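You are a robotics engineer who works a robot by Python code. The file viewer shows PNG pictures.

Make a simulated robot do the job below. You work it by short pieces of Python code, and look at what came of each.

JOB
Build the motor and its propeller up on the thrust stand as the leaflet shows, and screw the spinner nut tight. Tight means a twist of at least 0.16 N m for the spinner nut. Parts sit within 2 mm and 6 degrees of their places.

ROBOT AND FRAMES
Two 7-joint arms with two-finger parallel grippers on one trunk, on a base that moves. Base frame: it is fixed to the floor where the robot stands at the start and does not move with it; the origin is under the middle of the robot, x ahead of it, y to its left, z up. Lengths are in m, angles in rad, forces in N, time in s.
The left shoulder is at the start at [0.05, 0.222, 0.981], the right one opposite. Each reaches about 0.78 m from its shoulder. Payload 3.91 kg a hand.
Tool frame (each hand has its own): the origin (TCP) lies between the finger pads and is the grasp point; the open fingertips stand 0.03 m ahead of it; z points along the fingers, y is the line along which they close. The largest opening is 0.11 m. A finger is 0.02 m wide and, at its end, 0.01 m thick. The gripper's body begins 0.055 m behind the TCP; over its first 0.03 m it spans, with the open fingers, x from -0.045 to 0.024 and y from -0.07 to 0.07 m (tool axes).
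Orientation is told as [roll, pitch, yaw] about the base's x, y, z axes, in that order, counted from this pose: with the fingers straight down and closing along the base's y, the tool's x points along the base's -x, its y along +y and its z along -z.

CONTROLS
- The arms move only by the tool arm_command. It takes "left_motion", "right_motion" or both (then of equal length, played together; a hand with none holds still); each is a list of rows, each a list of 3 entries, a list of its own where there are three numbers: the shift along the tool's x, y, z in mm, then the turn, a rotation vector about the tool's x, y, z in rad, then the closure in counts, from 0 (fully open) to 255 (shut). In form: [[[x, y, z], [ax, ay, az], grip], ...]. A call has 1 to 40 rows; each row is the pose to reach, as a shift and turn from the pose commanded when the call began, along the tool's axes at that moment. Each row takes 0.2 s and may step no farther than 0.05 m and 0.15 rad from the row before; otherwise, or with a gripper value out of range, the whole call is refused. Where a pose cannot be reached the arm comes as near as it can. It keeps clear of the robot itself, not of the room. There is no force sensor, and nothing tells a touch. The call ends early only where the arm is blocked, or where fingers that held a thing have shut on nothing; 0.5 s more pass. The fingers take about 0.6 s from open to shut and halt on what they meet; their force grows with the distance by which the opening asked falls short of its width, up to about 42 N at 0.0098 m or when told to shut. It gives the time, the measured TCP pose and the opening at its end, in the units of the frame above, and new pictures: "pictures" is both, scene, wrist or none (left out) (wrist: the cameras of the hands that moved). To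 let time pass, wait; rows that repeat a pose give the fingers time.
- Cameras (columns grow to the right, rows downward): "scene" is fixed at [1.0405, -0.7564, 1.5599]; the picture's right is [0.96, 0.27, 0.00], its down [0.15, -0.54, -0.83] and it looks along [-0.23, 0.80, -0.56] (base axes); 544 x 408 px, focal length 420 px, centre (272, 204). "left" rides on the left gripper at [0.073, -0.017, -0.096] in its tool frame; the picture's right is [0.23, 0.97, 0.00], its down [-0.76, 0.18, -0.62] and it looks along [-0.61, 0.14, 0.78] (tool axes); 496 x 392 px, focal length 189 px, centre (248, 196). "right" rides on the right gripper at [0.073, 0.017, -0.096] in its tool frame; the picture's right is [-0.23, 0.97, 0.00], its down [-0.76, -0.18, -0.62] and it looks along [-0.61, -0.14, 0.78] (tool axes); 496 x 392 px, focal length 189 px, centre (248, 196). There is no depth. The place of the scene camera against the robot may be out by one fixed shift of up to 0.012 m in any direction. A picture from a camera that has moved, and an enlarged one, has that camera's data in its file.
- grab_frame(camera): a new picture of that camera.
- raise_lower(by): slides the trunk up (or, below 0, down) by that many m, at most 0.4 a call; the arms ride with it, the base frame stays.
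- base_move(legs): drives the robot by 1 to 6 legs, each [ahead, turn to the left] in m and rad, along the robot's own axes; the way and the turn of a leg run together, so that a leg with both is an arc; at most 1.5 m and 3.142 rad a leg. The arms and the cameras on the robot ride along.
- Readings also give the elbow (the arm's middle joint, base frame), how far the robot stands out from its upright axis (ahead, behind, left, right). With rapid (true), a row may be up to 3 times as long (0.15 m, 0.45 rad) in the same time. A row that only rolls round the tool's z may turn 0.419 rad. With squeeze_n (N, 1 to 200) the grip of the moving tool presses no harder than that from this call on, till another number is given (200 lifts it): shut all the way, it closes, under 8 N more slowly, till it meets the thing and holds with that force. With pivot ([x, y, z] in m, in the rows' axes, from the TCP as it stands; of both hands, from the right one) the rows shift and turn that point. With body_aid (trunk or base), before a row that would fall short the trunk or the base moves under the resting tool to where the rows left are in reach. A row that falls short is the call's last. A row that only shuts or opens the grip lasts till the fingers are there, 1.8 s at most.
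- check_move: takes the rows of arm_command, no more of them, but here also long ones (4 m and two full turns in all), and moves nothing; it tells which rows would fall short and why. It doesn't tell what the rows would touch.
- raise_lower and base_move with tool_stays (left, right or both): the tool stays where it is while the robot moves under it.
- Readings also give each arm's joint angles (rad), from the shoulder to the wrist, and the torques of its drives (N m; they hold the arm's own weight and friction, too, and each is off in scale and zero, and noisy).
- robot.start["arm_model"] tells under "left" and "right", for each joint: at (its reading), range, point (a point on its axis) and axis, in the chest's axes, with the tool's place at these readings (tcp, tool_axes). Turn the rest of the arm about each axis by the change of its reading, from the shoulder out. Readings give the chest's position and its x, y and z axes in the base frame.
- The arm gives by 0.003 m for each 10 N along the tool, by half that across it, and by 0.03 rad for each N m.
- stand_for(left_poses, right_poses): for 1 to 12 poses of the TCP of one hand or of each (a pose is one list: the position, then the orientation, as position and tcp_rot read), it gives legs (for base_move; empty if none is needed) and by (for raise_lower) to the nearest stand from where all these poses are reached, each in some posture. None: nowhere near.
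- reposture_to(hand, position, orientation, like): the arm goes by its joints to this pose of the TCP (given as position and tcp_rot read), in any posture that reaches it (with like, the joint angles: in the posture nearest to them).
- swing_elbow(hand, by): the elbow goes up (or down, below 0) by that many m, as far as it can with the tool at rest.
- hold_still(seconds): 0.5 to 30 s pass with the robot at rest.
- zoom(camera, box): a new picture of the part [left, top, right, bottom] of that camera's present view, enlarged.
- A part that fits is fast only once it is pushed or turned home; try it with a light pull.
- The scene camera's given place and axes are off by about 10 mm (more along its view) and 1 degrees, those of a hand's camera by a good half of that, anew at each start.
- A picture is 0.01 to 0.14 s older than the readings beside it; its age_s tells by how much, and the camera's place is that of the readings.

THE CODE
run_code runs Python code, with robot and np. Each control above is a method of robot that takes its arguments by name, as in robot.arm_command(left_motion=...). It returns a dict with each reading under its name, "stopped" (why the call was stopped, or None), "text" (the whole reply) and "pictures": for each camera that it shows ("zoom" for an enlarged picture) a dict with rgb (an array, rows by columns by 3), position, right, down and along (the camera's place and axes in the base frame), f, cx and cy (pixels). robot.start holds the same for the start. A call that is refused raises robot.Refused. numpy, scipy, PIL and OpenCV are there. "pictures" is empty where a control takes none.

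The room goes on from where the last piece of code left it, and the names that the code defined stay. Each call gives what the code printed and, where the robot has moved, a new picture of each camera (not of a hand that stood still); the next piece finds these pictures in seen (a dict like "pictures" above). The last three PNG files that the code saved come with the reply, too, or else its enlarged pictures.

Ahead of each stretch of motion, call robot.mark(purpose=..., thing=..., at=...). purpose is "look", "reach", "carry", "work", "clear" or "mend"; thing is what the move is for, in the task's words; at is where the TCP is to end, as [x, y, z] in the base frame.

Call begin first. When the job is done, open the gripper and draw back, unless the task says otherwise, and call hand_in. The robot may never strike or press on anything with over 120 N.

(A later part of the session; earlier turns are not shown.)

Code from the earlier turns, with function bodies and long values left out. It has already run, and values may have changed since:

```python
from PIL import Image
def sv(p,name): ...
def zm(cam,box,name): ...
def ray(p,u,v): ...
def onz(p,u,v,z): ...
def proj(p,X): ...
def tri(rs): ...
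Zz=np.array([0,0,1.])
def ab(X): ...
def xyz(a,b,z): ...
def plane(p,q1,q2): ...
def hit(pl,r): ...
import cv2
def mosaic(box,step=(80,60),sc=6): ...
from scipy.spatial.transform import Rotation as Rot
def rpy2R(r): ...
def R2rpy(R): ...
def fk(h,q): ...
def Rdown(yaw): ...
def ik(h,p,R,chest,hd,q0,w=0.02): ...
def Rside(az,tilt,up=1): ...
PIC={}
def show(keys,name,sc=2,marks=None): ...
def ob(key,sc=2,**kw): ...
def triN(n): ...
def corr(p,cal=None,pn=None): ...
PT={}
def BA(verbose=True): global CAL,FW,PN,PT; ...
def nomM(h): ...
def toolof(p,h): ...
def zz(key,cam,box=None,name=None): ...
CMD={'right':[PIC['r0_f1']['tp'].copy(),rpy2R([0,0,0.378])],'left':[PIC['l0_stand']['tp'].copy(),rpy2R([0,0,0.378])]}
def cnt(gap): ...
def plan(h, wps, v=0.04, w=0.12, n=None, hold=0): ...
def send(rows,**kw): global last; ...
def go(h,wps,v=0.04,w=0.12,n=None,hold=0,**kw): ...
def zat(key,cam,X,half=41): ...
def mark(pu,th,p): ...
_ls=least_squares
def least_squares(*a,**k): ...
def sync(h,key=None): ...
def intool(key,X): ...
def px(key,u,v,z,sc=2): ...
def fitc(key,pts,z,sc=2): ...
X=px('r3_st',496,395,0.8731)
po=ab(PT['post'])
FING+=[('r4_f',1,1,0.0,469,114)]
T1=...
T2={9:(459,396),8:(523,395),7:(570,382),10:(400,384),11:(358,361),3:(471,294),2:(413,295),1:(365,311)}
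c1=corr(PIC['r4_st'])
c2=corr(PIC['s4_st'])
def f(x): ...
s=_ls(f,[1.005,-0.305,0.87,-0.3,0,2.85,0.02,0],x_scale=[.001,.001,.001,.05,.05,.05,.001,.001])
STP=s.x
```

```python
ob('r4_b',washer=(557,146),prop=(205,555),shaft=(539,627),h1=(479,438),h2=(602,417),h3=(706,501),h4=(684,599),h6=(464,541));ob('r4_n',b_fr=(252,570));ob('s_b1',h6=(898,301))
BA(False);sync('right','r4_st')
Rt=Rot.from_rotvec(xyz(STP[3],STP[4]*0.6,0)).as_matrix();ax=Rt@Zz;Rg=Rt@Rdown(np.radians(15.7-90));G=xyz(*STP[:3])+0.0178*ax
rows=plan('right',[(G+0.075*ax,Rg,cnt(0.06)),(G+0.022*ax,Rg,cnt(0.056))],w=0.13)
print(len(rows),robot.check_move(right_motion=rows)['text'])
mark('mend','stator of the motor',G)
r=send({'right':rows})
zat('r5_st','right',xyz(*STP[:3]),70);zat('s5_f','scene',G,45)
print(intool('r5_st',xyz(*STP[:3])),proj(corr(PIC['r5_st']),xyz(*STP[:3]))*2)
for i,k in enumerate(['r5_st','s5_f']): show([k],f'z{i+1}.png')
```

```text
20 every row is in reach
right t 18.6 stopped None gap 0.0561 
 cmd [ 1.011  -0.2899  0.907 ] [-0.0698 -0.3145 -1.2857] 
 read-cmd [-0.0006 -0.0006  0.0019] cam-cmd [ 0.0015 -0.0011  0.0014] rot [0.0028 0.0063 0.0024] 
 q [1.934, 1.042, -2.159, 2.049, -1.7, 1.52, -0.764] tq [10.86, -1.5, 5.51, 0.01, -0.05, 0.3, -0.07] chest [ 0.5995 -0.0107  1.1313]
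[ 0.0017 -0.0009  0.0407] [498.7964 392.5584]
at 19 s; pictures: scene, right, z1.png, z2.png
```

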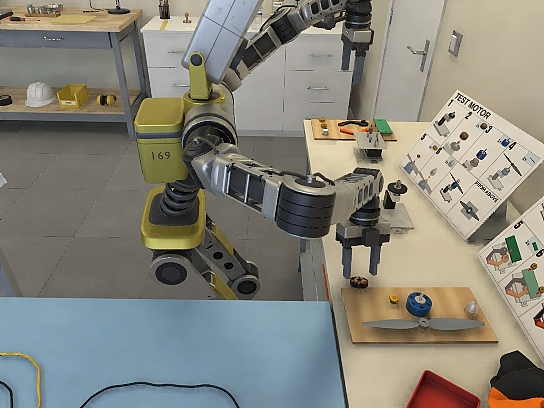

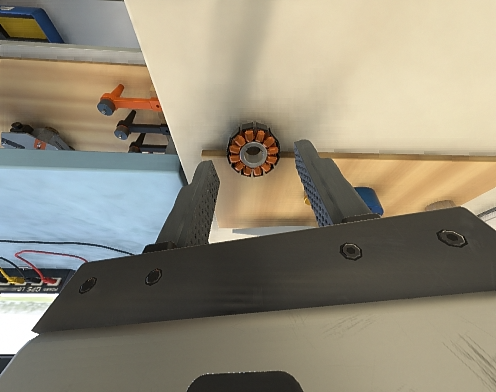

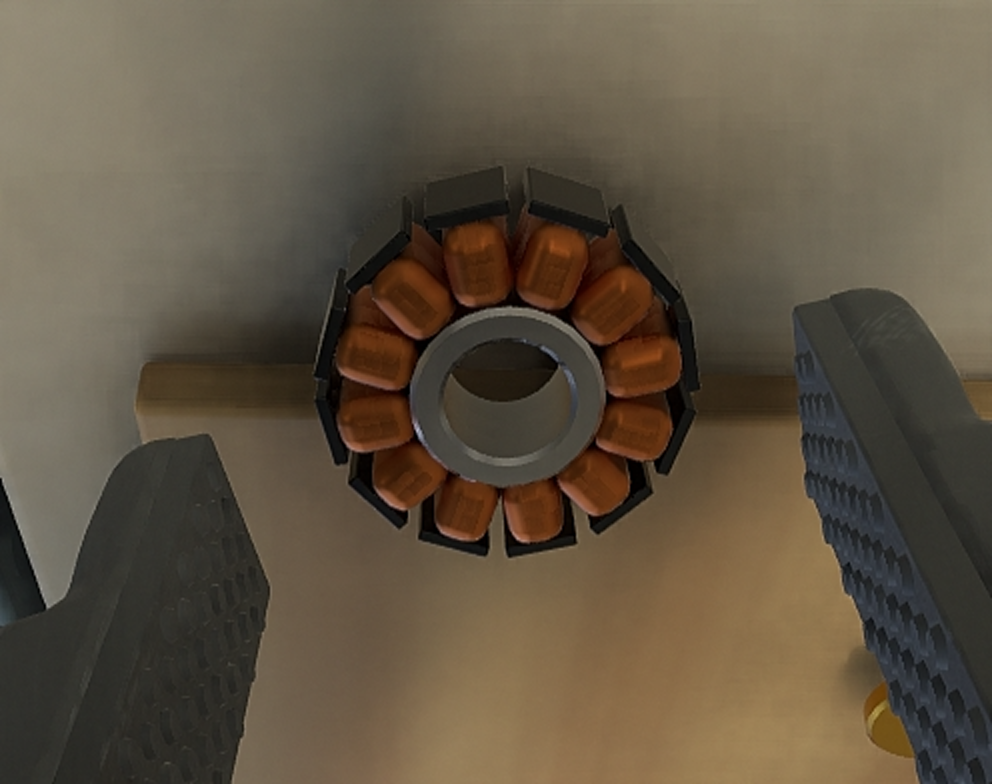

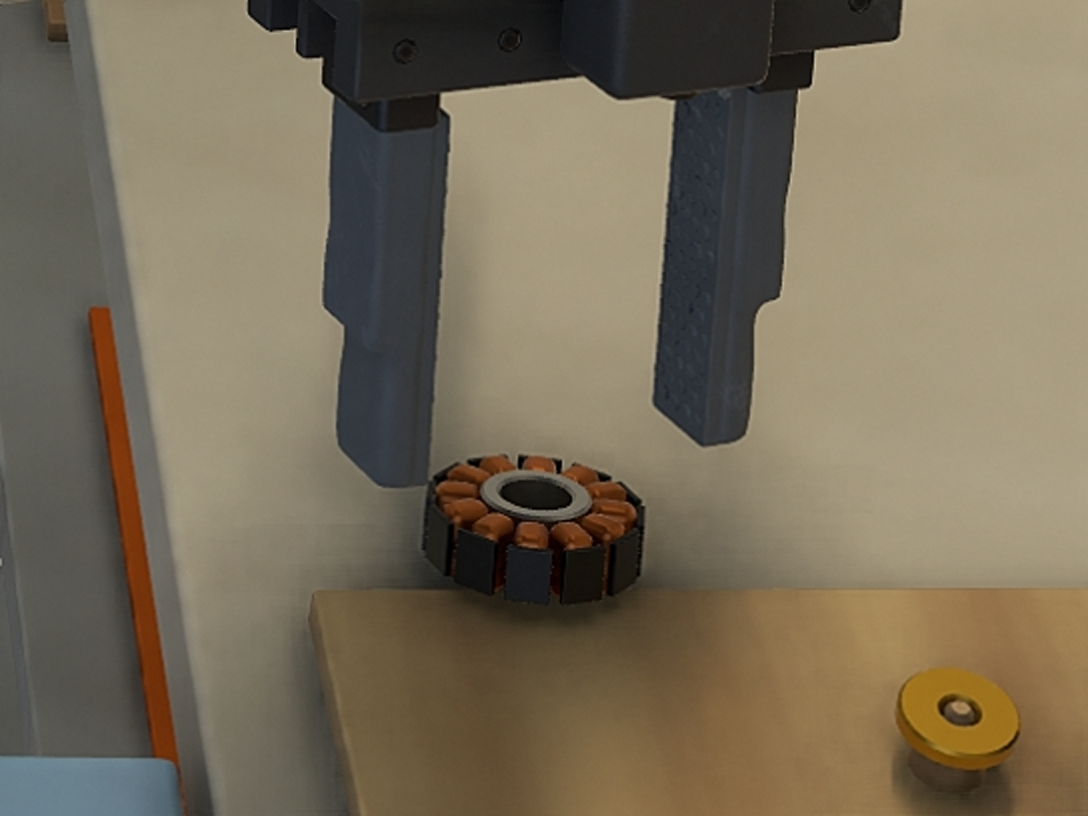

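```python
def camT(key):
    c=corr(PIC[key]);R=c['tR'].T
    return dict(position=R@(c['position']-c['tp']),right=R@c['right'],down=R@c['down'],along=R@c['along'],f=c['f'],cx=c['cx'],cy=c['cy'])
def fitst(key,teeth,cen,z0):
    c=camT(key)
    def f(x):
        R=Rot.from_rotvec([x[3],x[4],0]).as_matrix();r=[]
        for i,(u,v) in teeth.items():
            an=x[5]+i*np.pi/6;r.append(proj(c,x[:3]+R@np.array([0.0197*np.cos(an),0.0197*np.sin(an),x[6]]))-((u+.5)/2,(v+.5)/2))
        r.append(2*(proj(c,x[:3])-(np.array(cen)+.5)/2));return np.concatenate(r)
    s=_ls(f,[0,0,z0,0,0,0,0.0015],x_scale=[.001,.001,.001,.05,.05,.05,.001]);return s.x,np.abs(s.fun).max()
print(fitst('r5_st',dict(enumerate([(468,213),(567,216),(651,267),(690,349),(677,435),(622,507),(541,548),(454,545),(380,500),(330,421),(332,334),(380,261)])),(508,402),0.04))
print(fitst('r3_st',dict(enumerate([(438,158),(576,163),(688,222),(738,333),(720,441),(645,525),(540,576),(424,572),(323,517),(259,427),(254,324),(317,217)])),(496,395),0.017))
rows=plan('right',[(G-0.0007*ax+Rg@np.array([0.0005,0,0]),Rg,cnt(0.05))],n=4,hold=1)
rows.append([rows[-1][0],rows[-1][1],255])
r=send({'right':rows})
zat('r6_st','right',xyz(*STP[:3]),60);zat('s6_f','scene',G,45)
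for i,k in enumerate(['r6_st','s6_f']): show([k],f'z{i+1}.png')
```

```text
(array([ 0.0002, -0.0001,  0.0409,  0.009 , -0.0405,  0.0054,  0.0032]), np.float64(2.9220850042553934))
(array([-0.0003, -0.    ,  0.0171,  0.0096,  0.0008, -0.0023,  0.0018]), np.float64(2.4741973920594376))
right t 20.6 stopped None gap 0.0411 
 cmd [ 1.0113 -0.2966  0.8853] [-0.0698 -0.3145 -1.2857] 
 read-cmd [0.0008 0.0004 0.0006] cam-cmd [0.0002 0.0009 0.0004] rot [0.0006 0.0047 0.0003] 
 q [1.883, 1.042, -2.178, 2.03, -1.749, 1.477, -0.761] tq [10.54, -1.67, 5.18, 0.0, -0.09, 0.31, -0.09] chest [ 0.5996 -0.0108  1.1313]
at 21 s; pictures: scene, right, z1.png, z2.png
```

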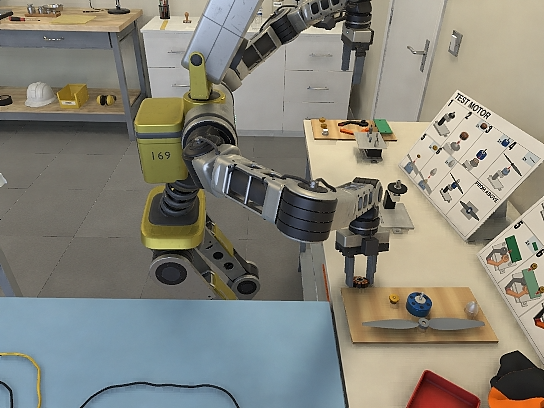

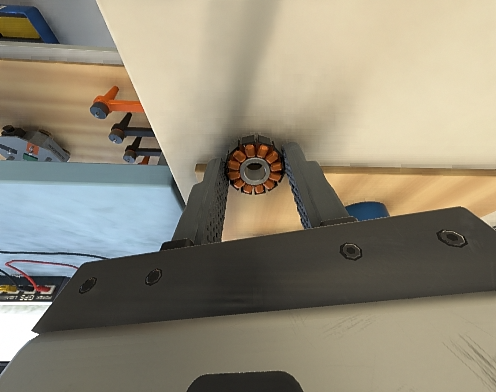

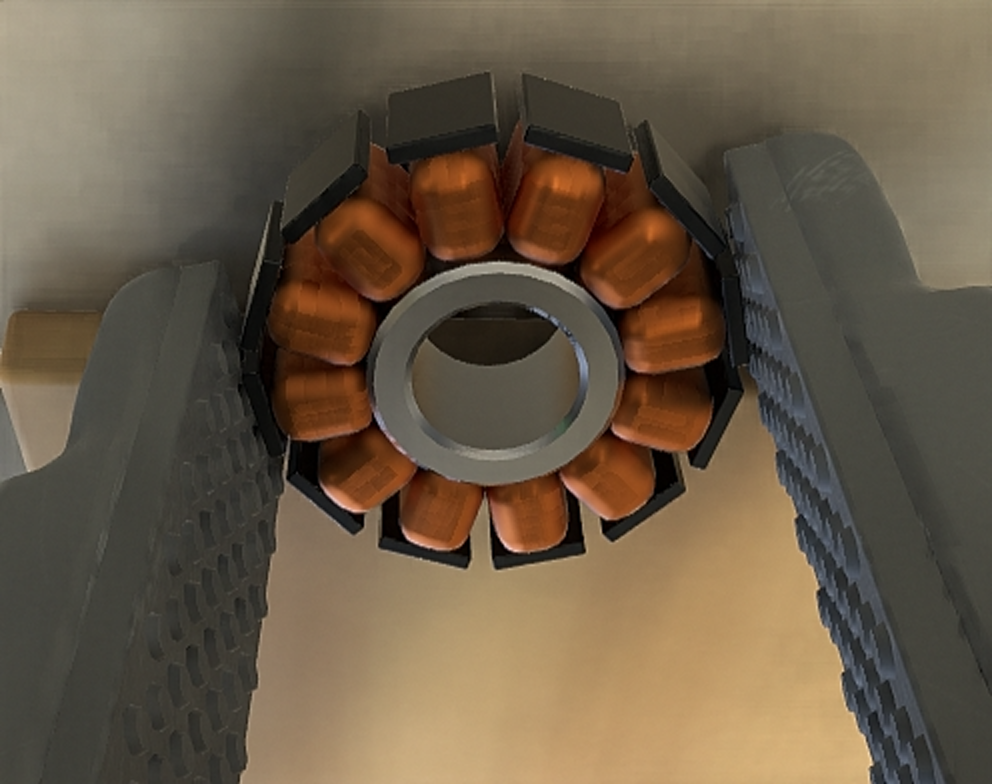

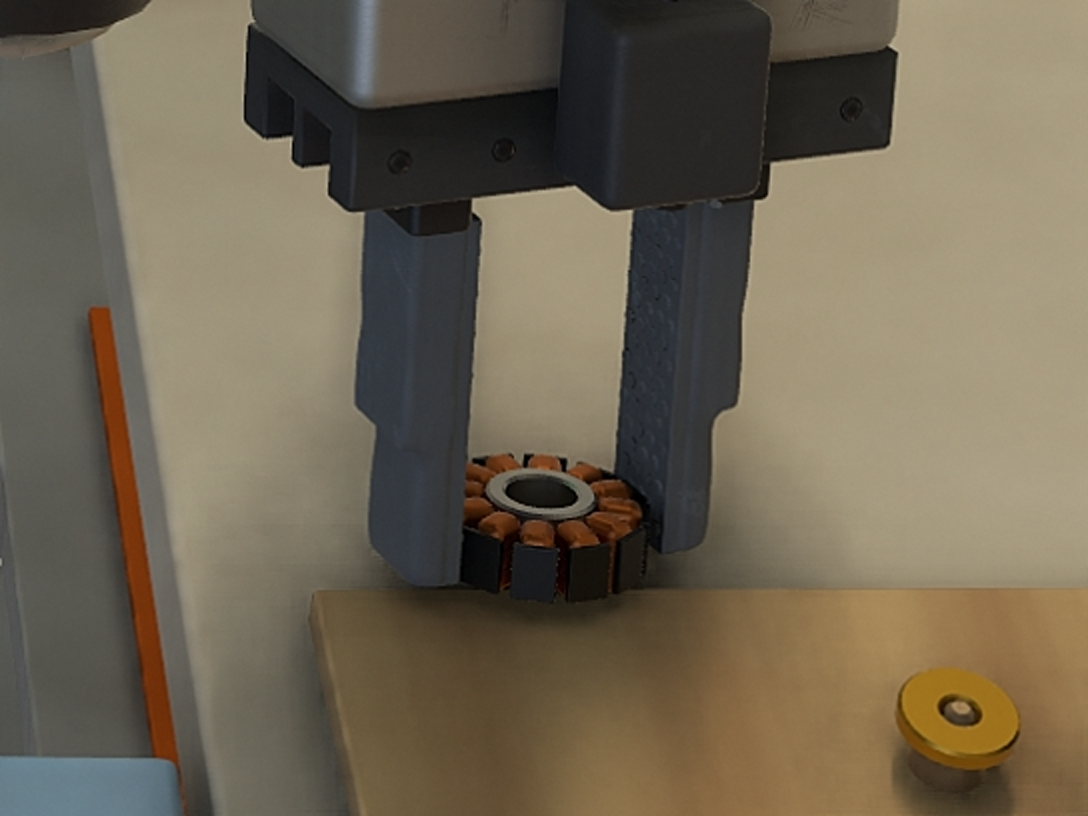

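```python
print(fitst('r6_st',dict(enumerate([(443,144),(578,150),(689,209),(736,318),(716,425),(644,509),(539,557),(424,554),(325,500),(264,408),(261,307),(324,203)])),(497,378),0.017))
po=ab(PT['post'])
mark('carry','stator of the motor',xyz(po[0],po[1],0.982))
r=go('right',[(xyz(1.016,-0.285,0.91),Rot.from_rotvec(xyz(-0.28,-0.02,0)).as_matrix()@Rdown(-1.24),None),(xyz(1.08,-0.17,1.0),Rot.from_rotvec(xyz(-0.08,0,0)).as_matrix()@Rdown(-0.8),None),(xyz(po[0],po[1],1.082),Rdown(-np.pi/6),None)],v=0.025,w=0.08)
zat('r7_p','right',PT['post']+[0,0,0.04],60);zat('s7_f','scene',PT['post']+[0,0,0.04],45);zat('l7','left',PT['post']+[0,0,0.04],50)
for i,k in enumerate(['r7_p','s7_f','l7']): show([k],f'z{i+1}.png')
```

```text
(array([-0.001 ,  0.    ,  0.0189,  0.016 , -0.0037,  0.0068,  0.0018]), np.float64(2.949709832630788))
right t 24.4 stopped None gap 0.0411 
 cmd [ 1.1544 -0.0275  1.082 ] [-0.      0.     -0.5236] 
 read-cmd [-0.0005  0.0025  0.0014] cam-cmd [-0.0007  0.0011  0.0021] rot [-0.0007 -0.0039 -0.0002] 
 q [1.93, 0.171, -1.744, 0.934, -1.225, 1.695, -1.759] tq [16.51, -0.06, 4.42, -2.77, -0.05, -0.1, -0.12] chest [ 0.5991 -0.0119  1.1295]
at 24 s; pictures: scene, right, z1.png, z2.png, z3.png
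```

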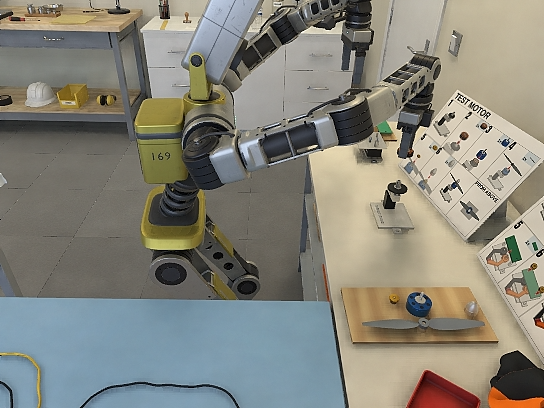

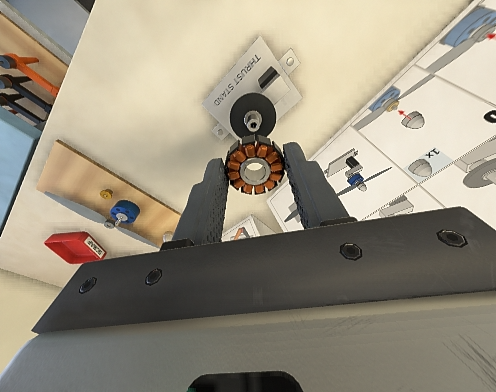

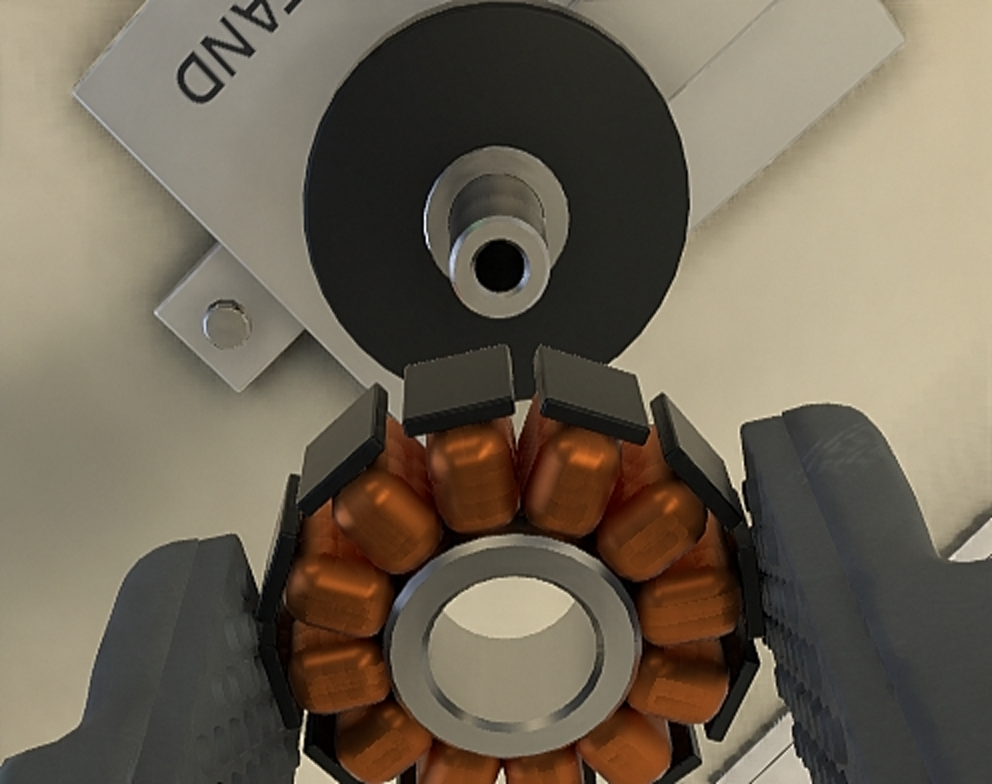

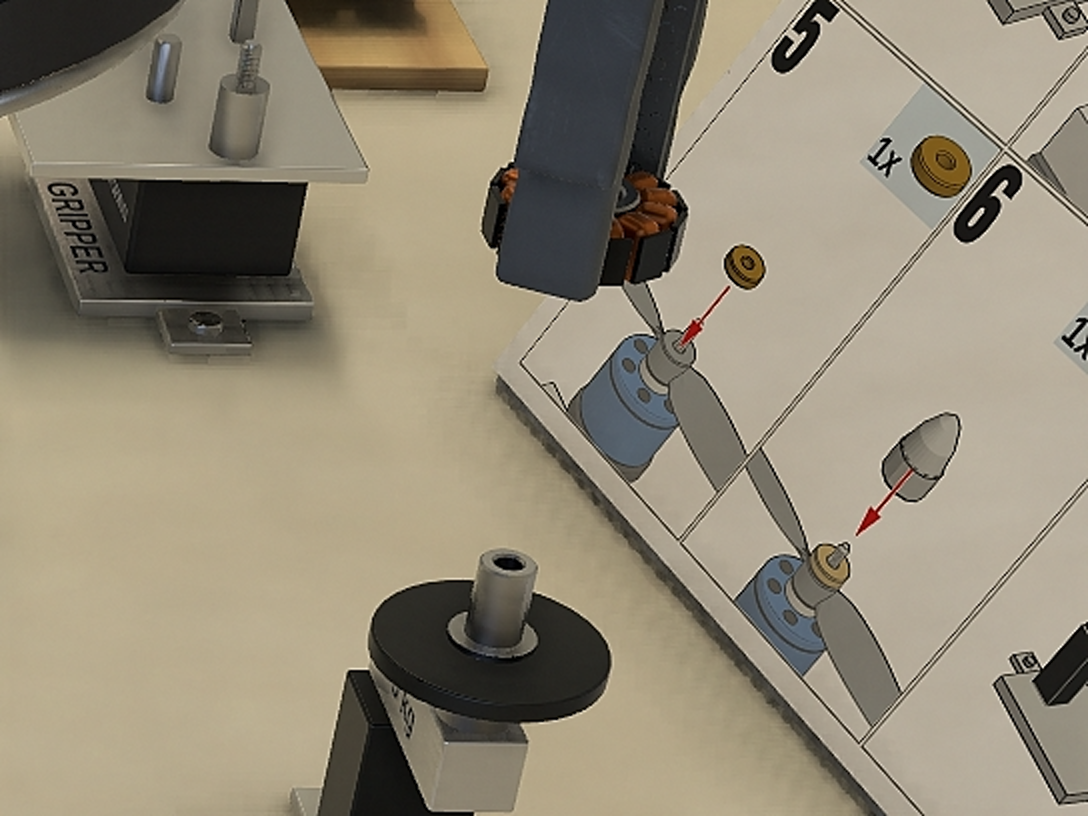

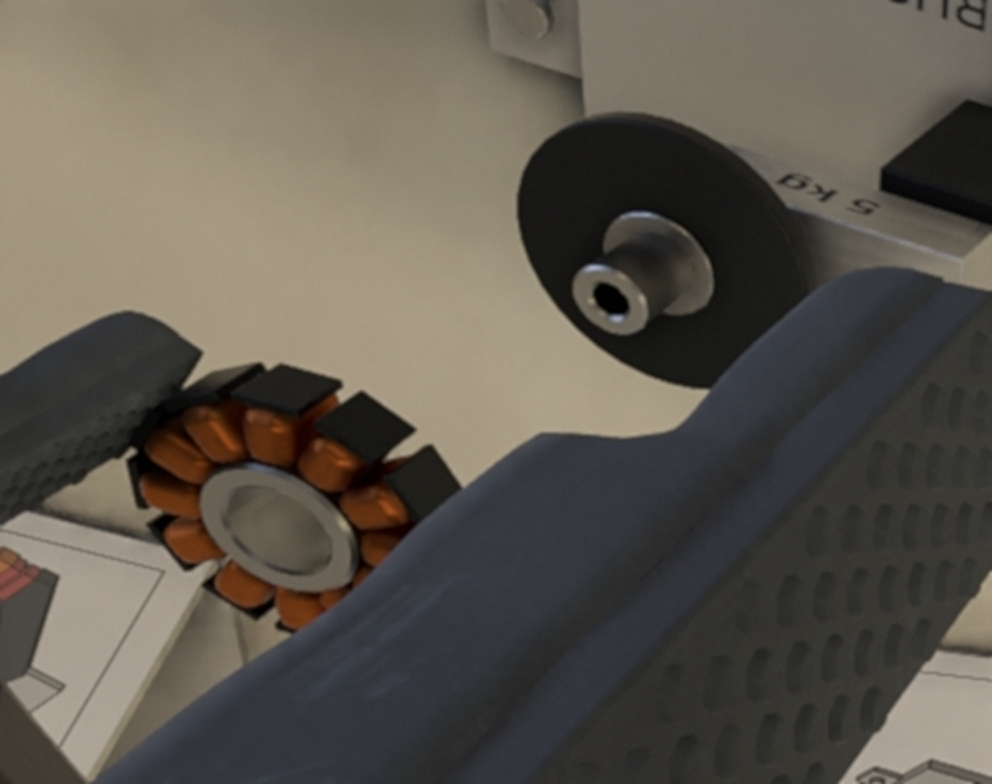

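```python
ob('r7_p',post=(500,266),c_nr=(73,94),c_fl=(905,40),bolt_r=(227,327),st7=(516,652));ob('l7',post=(610,299),st7=(279,526),col_b=(968,101))
BA()
print(intool('r7_p',PT['st7']),intool('r7_p',PT['post']))
def circ(X,rad,n=60,axis=None):
    t=np.linspace(0,2*np.pi,n,endpoint=False);P=rad*np.stack([np.cos(t),np.sin(t),0*t],1)
    return np.array(X)+P
def over(key,items,name,sc=2):
    im=cv2.resize(np.asarray(PIC[key]['rgb']).astype(np.uint8),None,fx=sc,fy=sc,interpolation=cv2.INTER_CUBIC);c=corr(PIC[key])
    for X,rad,col in items:
        for u,v in proj(c,circ(X,rad,48 if rad>0.01 else 24))*sc-0.5: cv2.circle(im,(int(round(u*16)),int(round(v*16))),20,col,-1,cv2.LINE_AA,4)
    Image.fromarray(im).save(name)
po=ab(PT['post'])
print('shoulder',ab(tri([ray(corr(PIC['r7_p']),497/2,219/2),ray(corr(PIC['s7_f']),493.5/2,634/2),ray(corr(PIC['l7']),658.5/2,264/2)])[0]))
print('disc',fitc('r7_p',[(304,210),(690,200),(495,6),(360,355),(620,350)],0.9495), 'post r',np.linalg.norm(px('r7_p',449,266,po[2])-px('r7_p',551,266,po[2]))/2)
it=[(PT['post'],0.0065,(0,255,0)),(PT['st7'],0.0103,(255,0,0)),(PT['st7']-[0,0,0.0016],0.0207,(255,0,0)),(PT['st7']-[0,0,0.0134],0.0207,(255,0,0))]
for i,k in enumerate(['r7_p','s7_f']): over(k,it,f'z{i+1}.png')
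```

```text
res s_b1 b_nr [ 1.4763 -0.308 ]
  fing r1_st [-0.4625 -4.2636]
  sf s1_f [1.2097 0.8823]
  sf s1_f [-1.4575 -3.0954]
  sf s2_f [-0.2589 -2.3416]
cost 56.161949423731215 fw [-0.0003 -0.0014]
scene [-0.0072  0.0088 -0.003  -0.0038 -0.0239 -0.0056] [0.0018 0.0016 0.002  0.0016 0.0015 0.0017]
right [-0.0086 -0.0067  0.0054 -0.0007  0.0052 -0.0017] [0.0002 0.0003 0.0005 0.0014 0.0015 0.0016]
left [-0.0072  0.0024  0.0042  0.005   0.0081  0.0107] [0.0015 0.0015 0.0014 0.0029 0.0027 0.0029]
('left', 6.4) [ 0.0001 -0.0001 -0.0001  0.0002 -0.0003 -0.0005]
('left', 24.4) [-0.      0.0002  0.     -0.0004  0.0004  0.0002]
('right', 6.4) [-0.0004 -0.0001 -0.0003  0.0003  0.0005 -0.0003]
('right', 9.3) [ 0.0008  0.0004 -0.0006 -0.0003  0.0001  0.0005]
('right', 10.8) [-0.     -0.0004 -0.     -0.0004  0.0001  0.0001]
('right', 14.1) [-0.0001  0.0007  0.0009  0.0003 -0.0004 -0.0001]
('right', 24.4) [-0.0003 -0.0006  0.0001  0.0003 -0.0001 -0.0003]
b_fl [ 1.2667 -0.3114  0.8576] [0.0007 0.0006 0.0007]
b_fr [ 1.2695 -0.4596  0.8576] [0.0008 0.0007 0.0007]
b_nl [ 0.9688 -0.3164  0.8577] [0.0004 0.0004 0.0007]
b_nr [ 0.9718 -0.4649  0.8577] [0.0005 0.0006 0.0007]
bolt_l [1.1554 0.0452 0.8565] [0.0007 0.0006 0.0008]
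bolt_r [ 1.155  -0.0985  0.8565] [0.0005 0.0005 0.0007]
c_fl [1.205  0.0329 0.8569] [0.0007 0.0006 0.0008]
c_fr [ 1.2043 -0.0863  0.8571] [0.0006 0.0006 0.0008]
c_nl [1.1063 0.0328 0.8569] [0.0006 0.0006 0.0008]
c_nr [ 1.1058 -0.0861  0.8569] [0.0005 0.0005 0.0008]
col_b [ 1.1412 -0.0011  0.8573] [0.0006 0.0005 0.0008]
h1 [ 1.1116 -0.3844  0.8818] [0.0005 0.0005 0.0007]
h2 [ 1.1129 -0.3664  0.8818] [0.0005 0.0004 0.0007]
h3 [ 1.129  -0.3586  0.8818] [0.0005 0.0004 0.0007]
h4 [ 1.1439 -0.3687  0.8818] [0.0005 0.0005 0.0007]
h6 [ 1.1264 -0.3944  0.8818] [0.0005 0.0005 0.0007]
post [ 1.1553 -0.0267  0.9698] [0.0005 0.0005 0.0007]
prop [ 1.12   -0.4326  0.8799] [0.0006 0.0005 0.0007]
pt1 [ 0.9938 -0.4392  0.8761] [0.0005 0.0005 0.0007]
pt2 [ 0.9938 -0.4305  0.8742] [0.0005 0.0005 0.0007]
shaft [ 1.1276 -0.3761  0.9069] [0.0005 0.0005 0.0007]
st7 [ 1.1556 -0.0285  1.0627] [0.0012 0.0007 0.0018]
stator [ 0.9989 -0.3432  0.8725] [0.0004 0.0004 0.0007]
washer [ 1.0788 -0.3589  0.8721] [0.0005 0.0004 0.0007]
[-0.0028 -0.0001  0.0216] [-0.0012  0.0011  0.1145]
shoulder [ 1.1552 -0.0266  0.9508]
disc (array([1.1194, 0.2871, 0.9495]), np.float64(0.026800860199610574), np.float64(0.0005287307389181158)) post r 0.006591641838079099
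at 24 s; pictures: z1.png, z2.png
```

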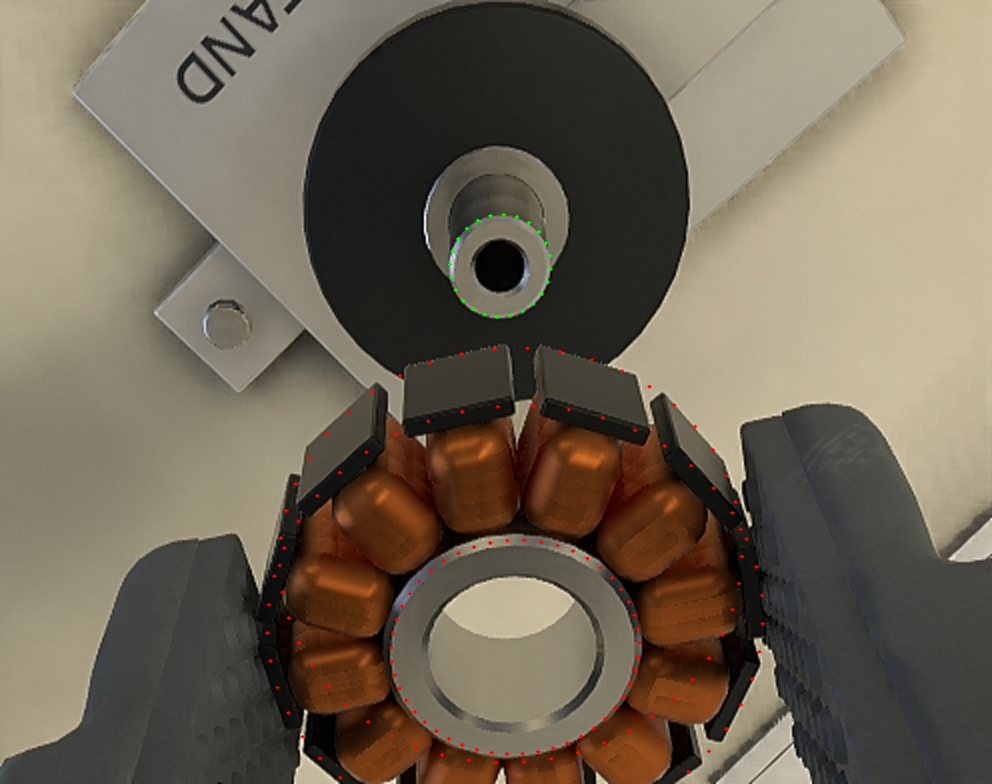

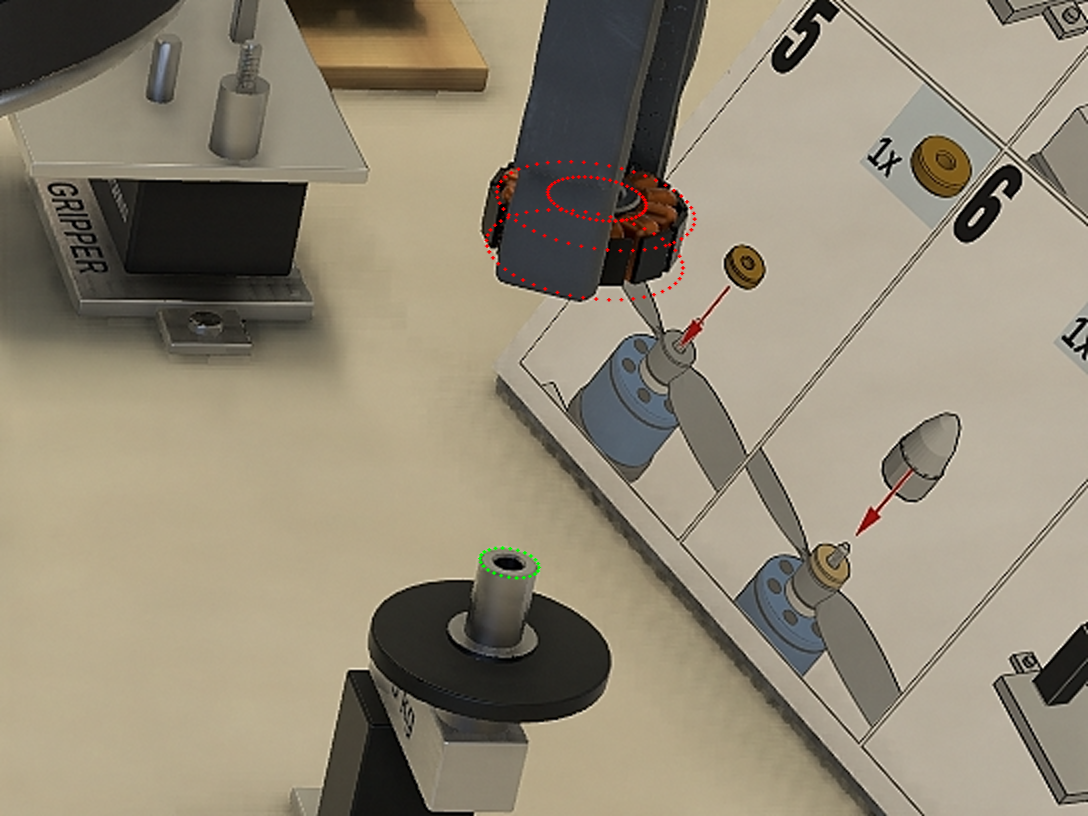

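```python
ob('s7_f',st7=(590,191),post=(508,563))
BA(False);print(intool('r7_p',PT['st7']),ab(PT['st7']),ab(PT['post']))
d=PT['post']-PT['st7'];d[2]+=0.014+0.003
p1=CMD['right'][0]+d
r=go('right',[(p1+[0,0,0.03],None,None),(p1,None,None)],v=0.02,hold=1)
zat('r8_p','right',PT['post']+[0,0,0.0],60);zat('s8_f','scene',PT['post']+[0,0,0.01],40);zat('l8','left',PT['post']+[0,0,0.01],41)
for i,k in enumerate(['r8_p','s8_f','l8']): show([k],f'z{i+1}.png')
```

```text
[-0.0016  0.      0.0198] [ 1.1547 -0.0278  1.0643] [ 1.1553 -0.0267  0.9699]
right t 26.0 stopped None gap 0.0411 
 cmd [ 1.1551 -0.0265  1.0046] [-0.      0.     -0.5236] 
 read-cmd [ 0.0017  0.0001 -0.0012] cam-cmd [ 0.0009  0.0002 -0.001 ] rot [-0.     -0.0034 -0.0016] 
 q [1.826, 0.209, -1.817, 1.049, -1.264, 1.531, -1.71] tq [17.01, -0.42, 5.15, -2.78, 0.07, 0.13, -0.1] chest [ 0.5992 -0.012   1.1297]
at 26 s; pictures: scene, right, z1.png, z2.png, z3.png
```

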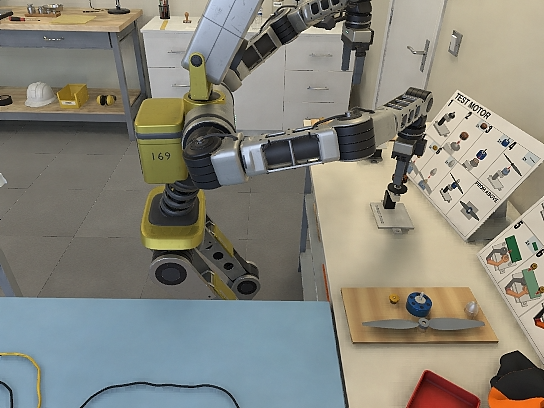

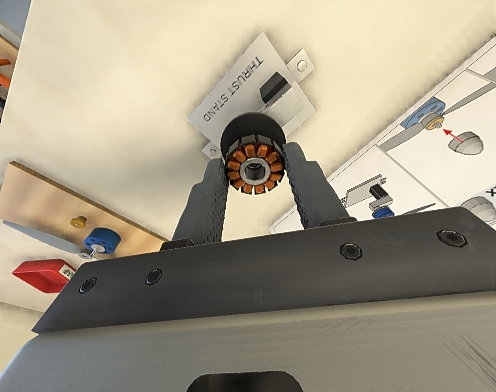

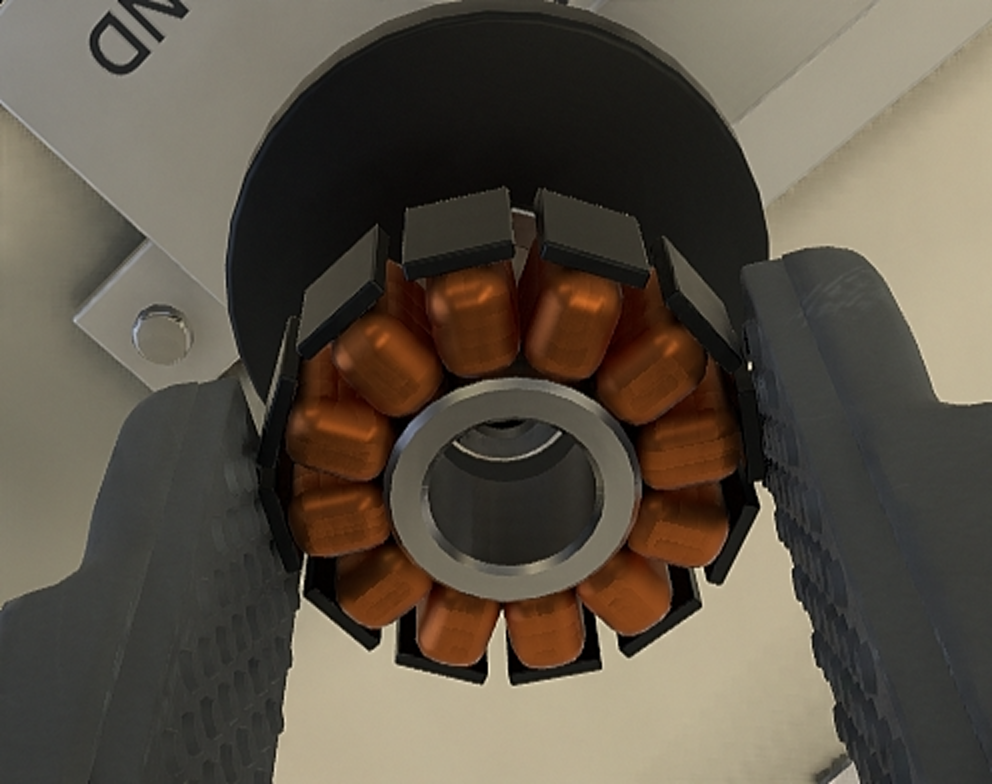

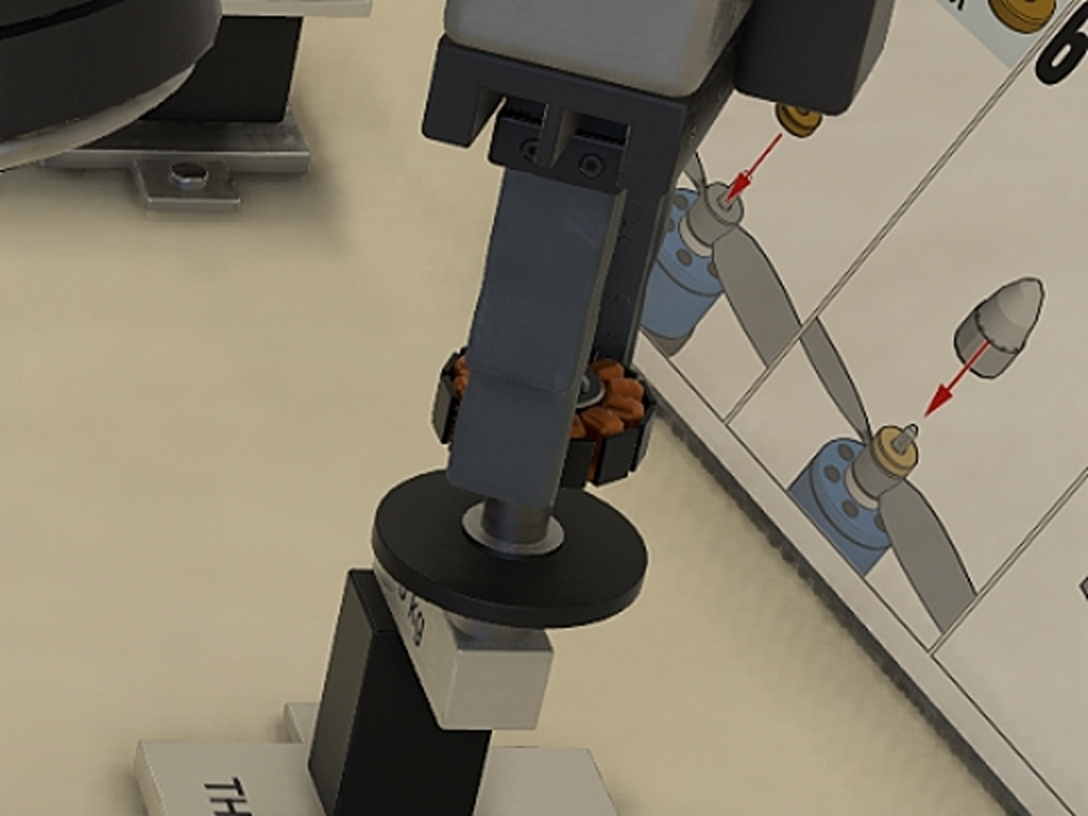

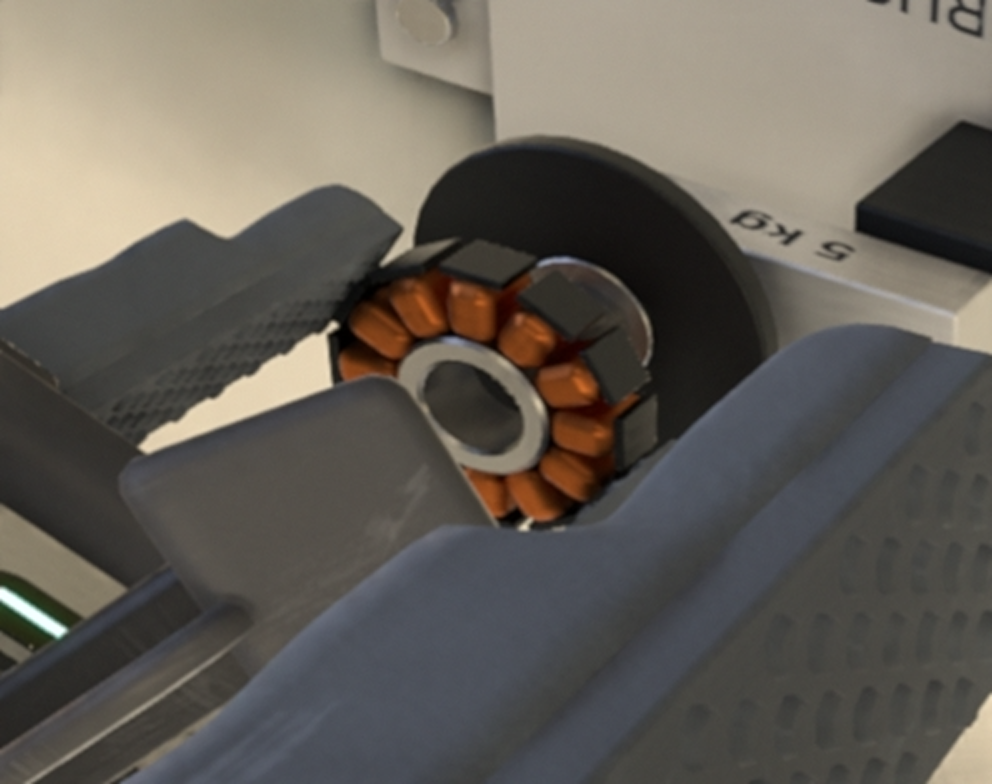

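```python
zz('r8_a','right',[180,25,320,135])
ob('r8_p',bolt_r=(162,338),st8=(516,495));ob('l8',st8=(473,406),col_b=(963,123));ob('s8_f',st8=(548,384))
show(['r8_a'],'z1.png')
BA(False);print(intool('r8_p',PT['st8']),intool('r8_p',PT['post']),ab(PT['st8']),ab(PT['post']))
P0=PT['post']
it=[(P0,0.0065,(0,255,0)),(P0-[0,0,0.0203],0.0268,(0,255,0)),(PT['st8'],0.0106,(255,0,0)),(PT['st8']-[0,0,0.0016],0.0207,(255,0,0)),(PT['st8']-[0,0,0.0134],0.0207,(255,0,0))]
for i,k in enumerate(['r8_p','s8_f']): over(k,it,f'z{i+2}.png')
```

```text
[-0.0008  0.0002  0.0184] [0.0001 0.0002 0.0335] [ 1.1564 -0.027   0.985 ] [ 1.1557 -0.0265  0.9699]
at 26 s; pictures: z1.png, z2.png, z3.png
```

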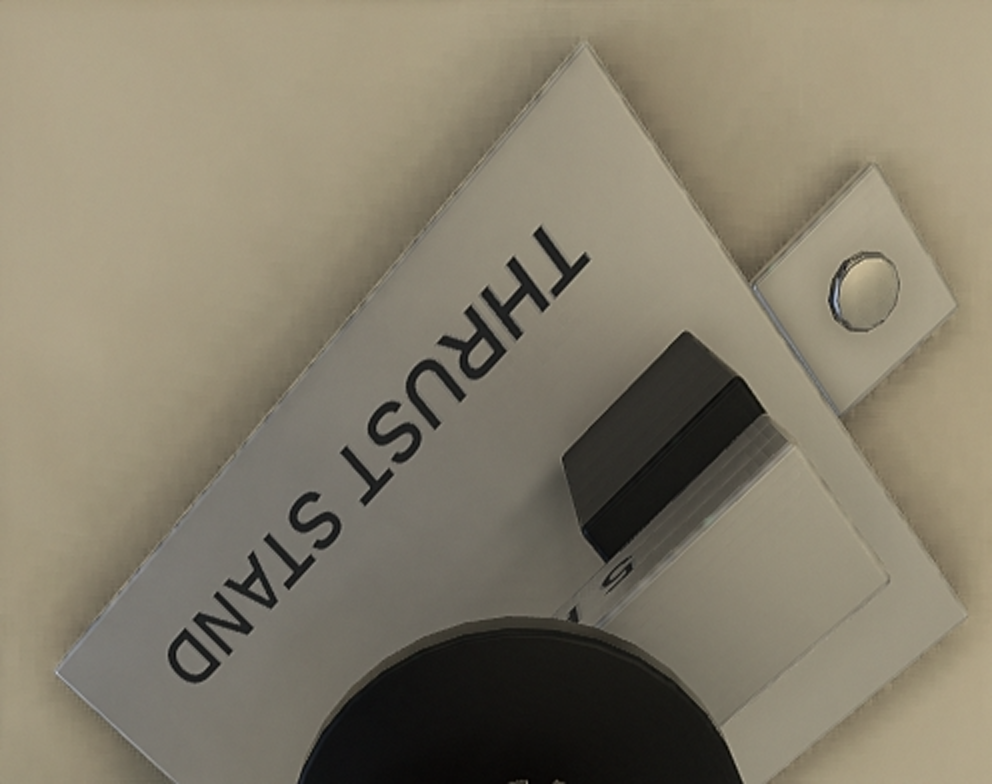

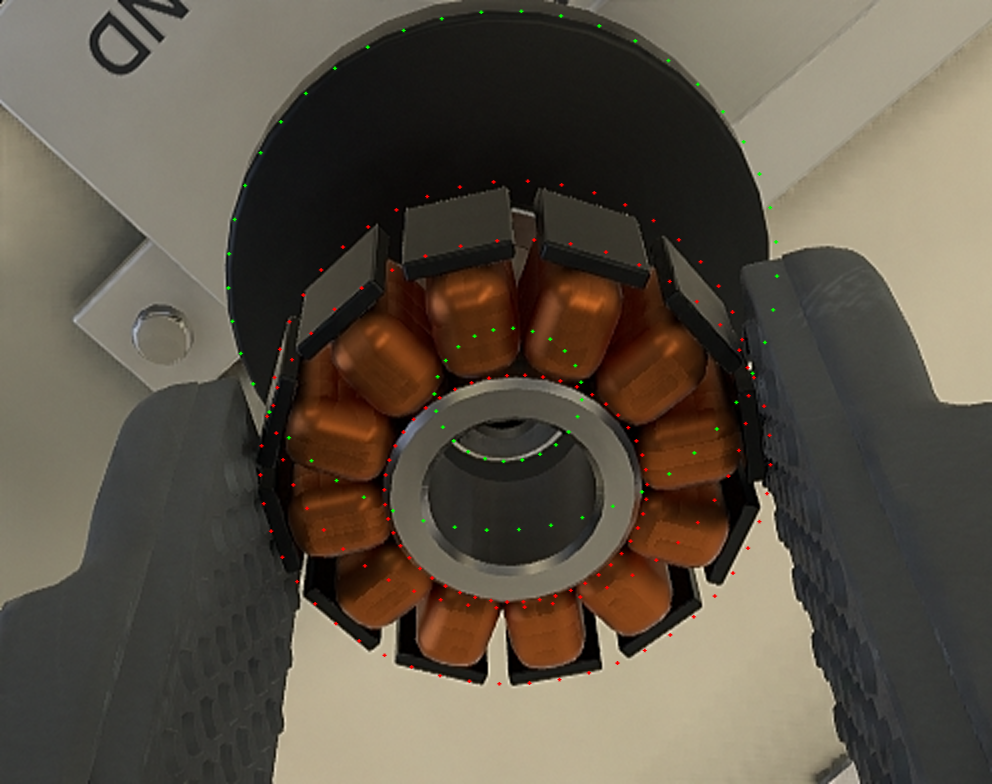

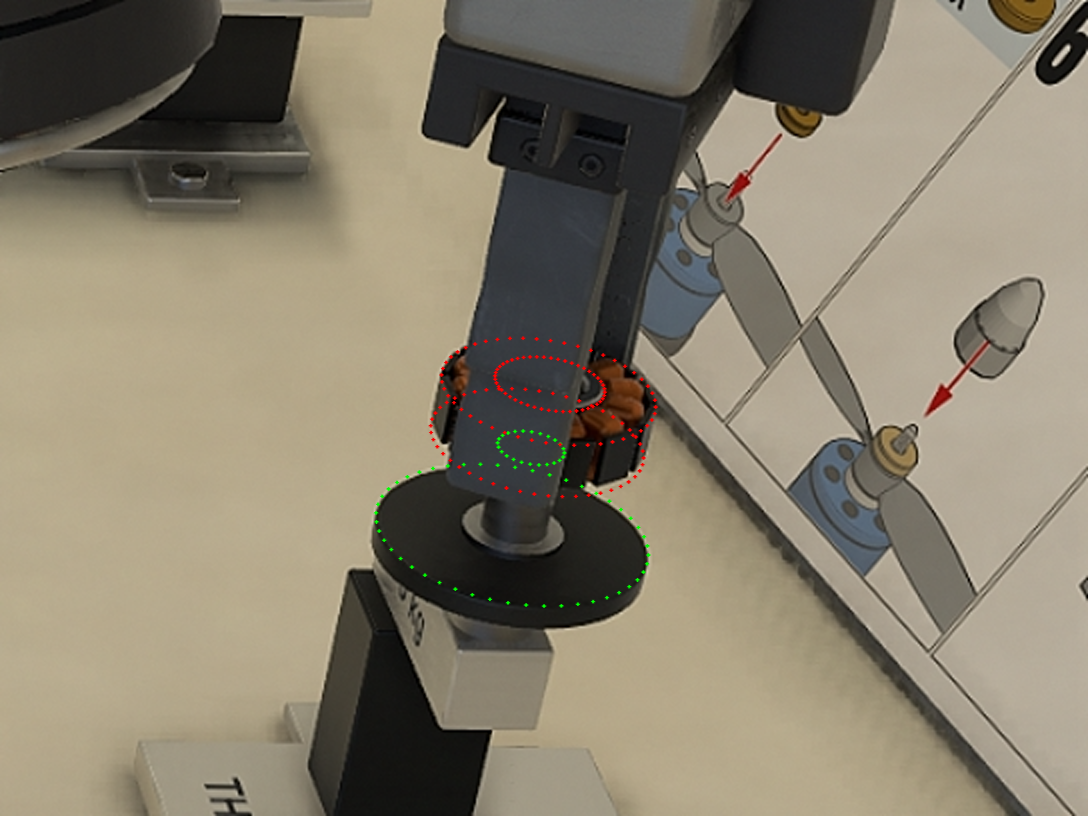

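```python
ob('r8_a',c_nr=(53,673),c_nl=(586,42),c_fl=(969,615),bolt_l=(869,291),col_b=(562,457))
p0=CMD['right'][0]+xyz(-0.0007,0.0005,0)
r=go('right',[(p0-[0,0,0.001],None,None),(p0-[0,0,0.0235],None,None)],v=0.005,hold=1)
zat('r9_p','right',PT['post']+[0,0,-0.005],60);zat('s9_f','scene',PT['post']+[0,0,0.01],40)
for i,k in enumerate(['r9_p','s9_f']): show([k],f'z{i+1}.png')
```

```text
right t 27.8 stopped None gap 0.0411 
 cmd [ 1.1544 -0.026   0.9811] [-0.      0.     -0.5236] 
 read-cmd [-0.0003 -0.0002  0.0033] cam-cmd [0.0003 0.0003 0.0045] rot [ 0.0011 -0.0072 -0.004 ] 
 q [1.794, 0.218, -1.827, 1.075, -1.285, 1.491, -1.693] tq [13.94, -0.4, 3.5, -0.48, 0.16, 0.14, -0.07] chest [ 0.599  -0.012   1.1298]
at 28 s; pictures: scene, right, z1.png, z2.png
```

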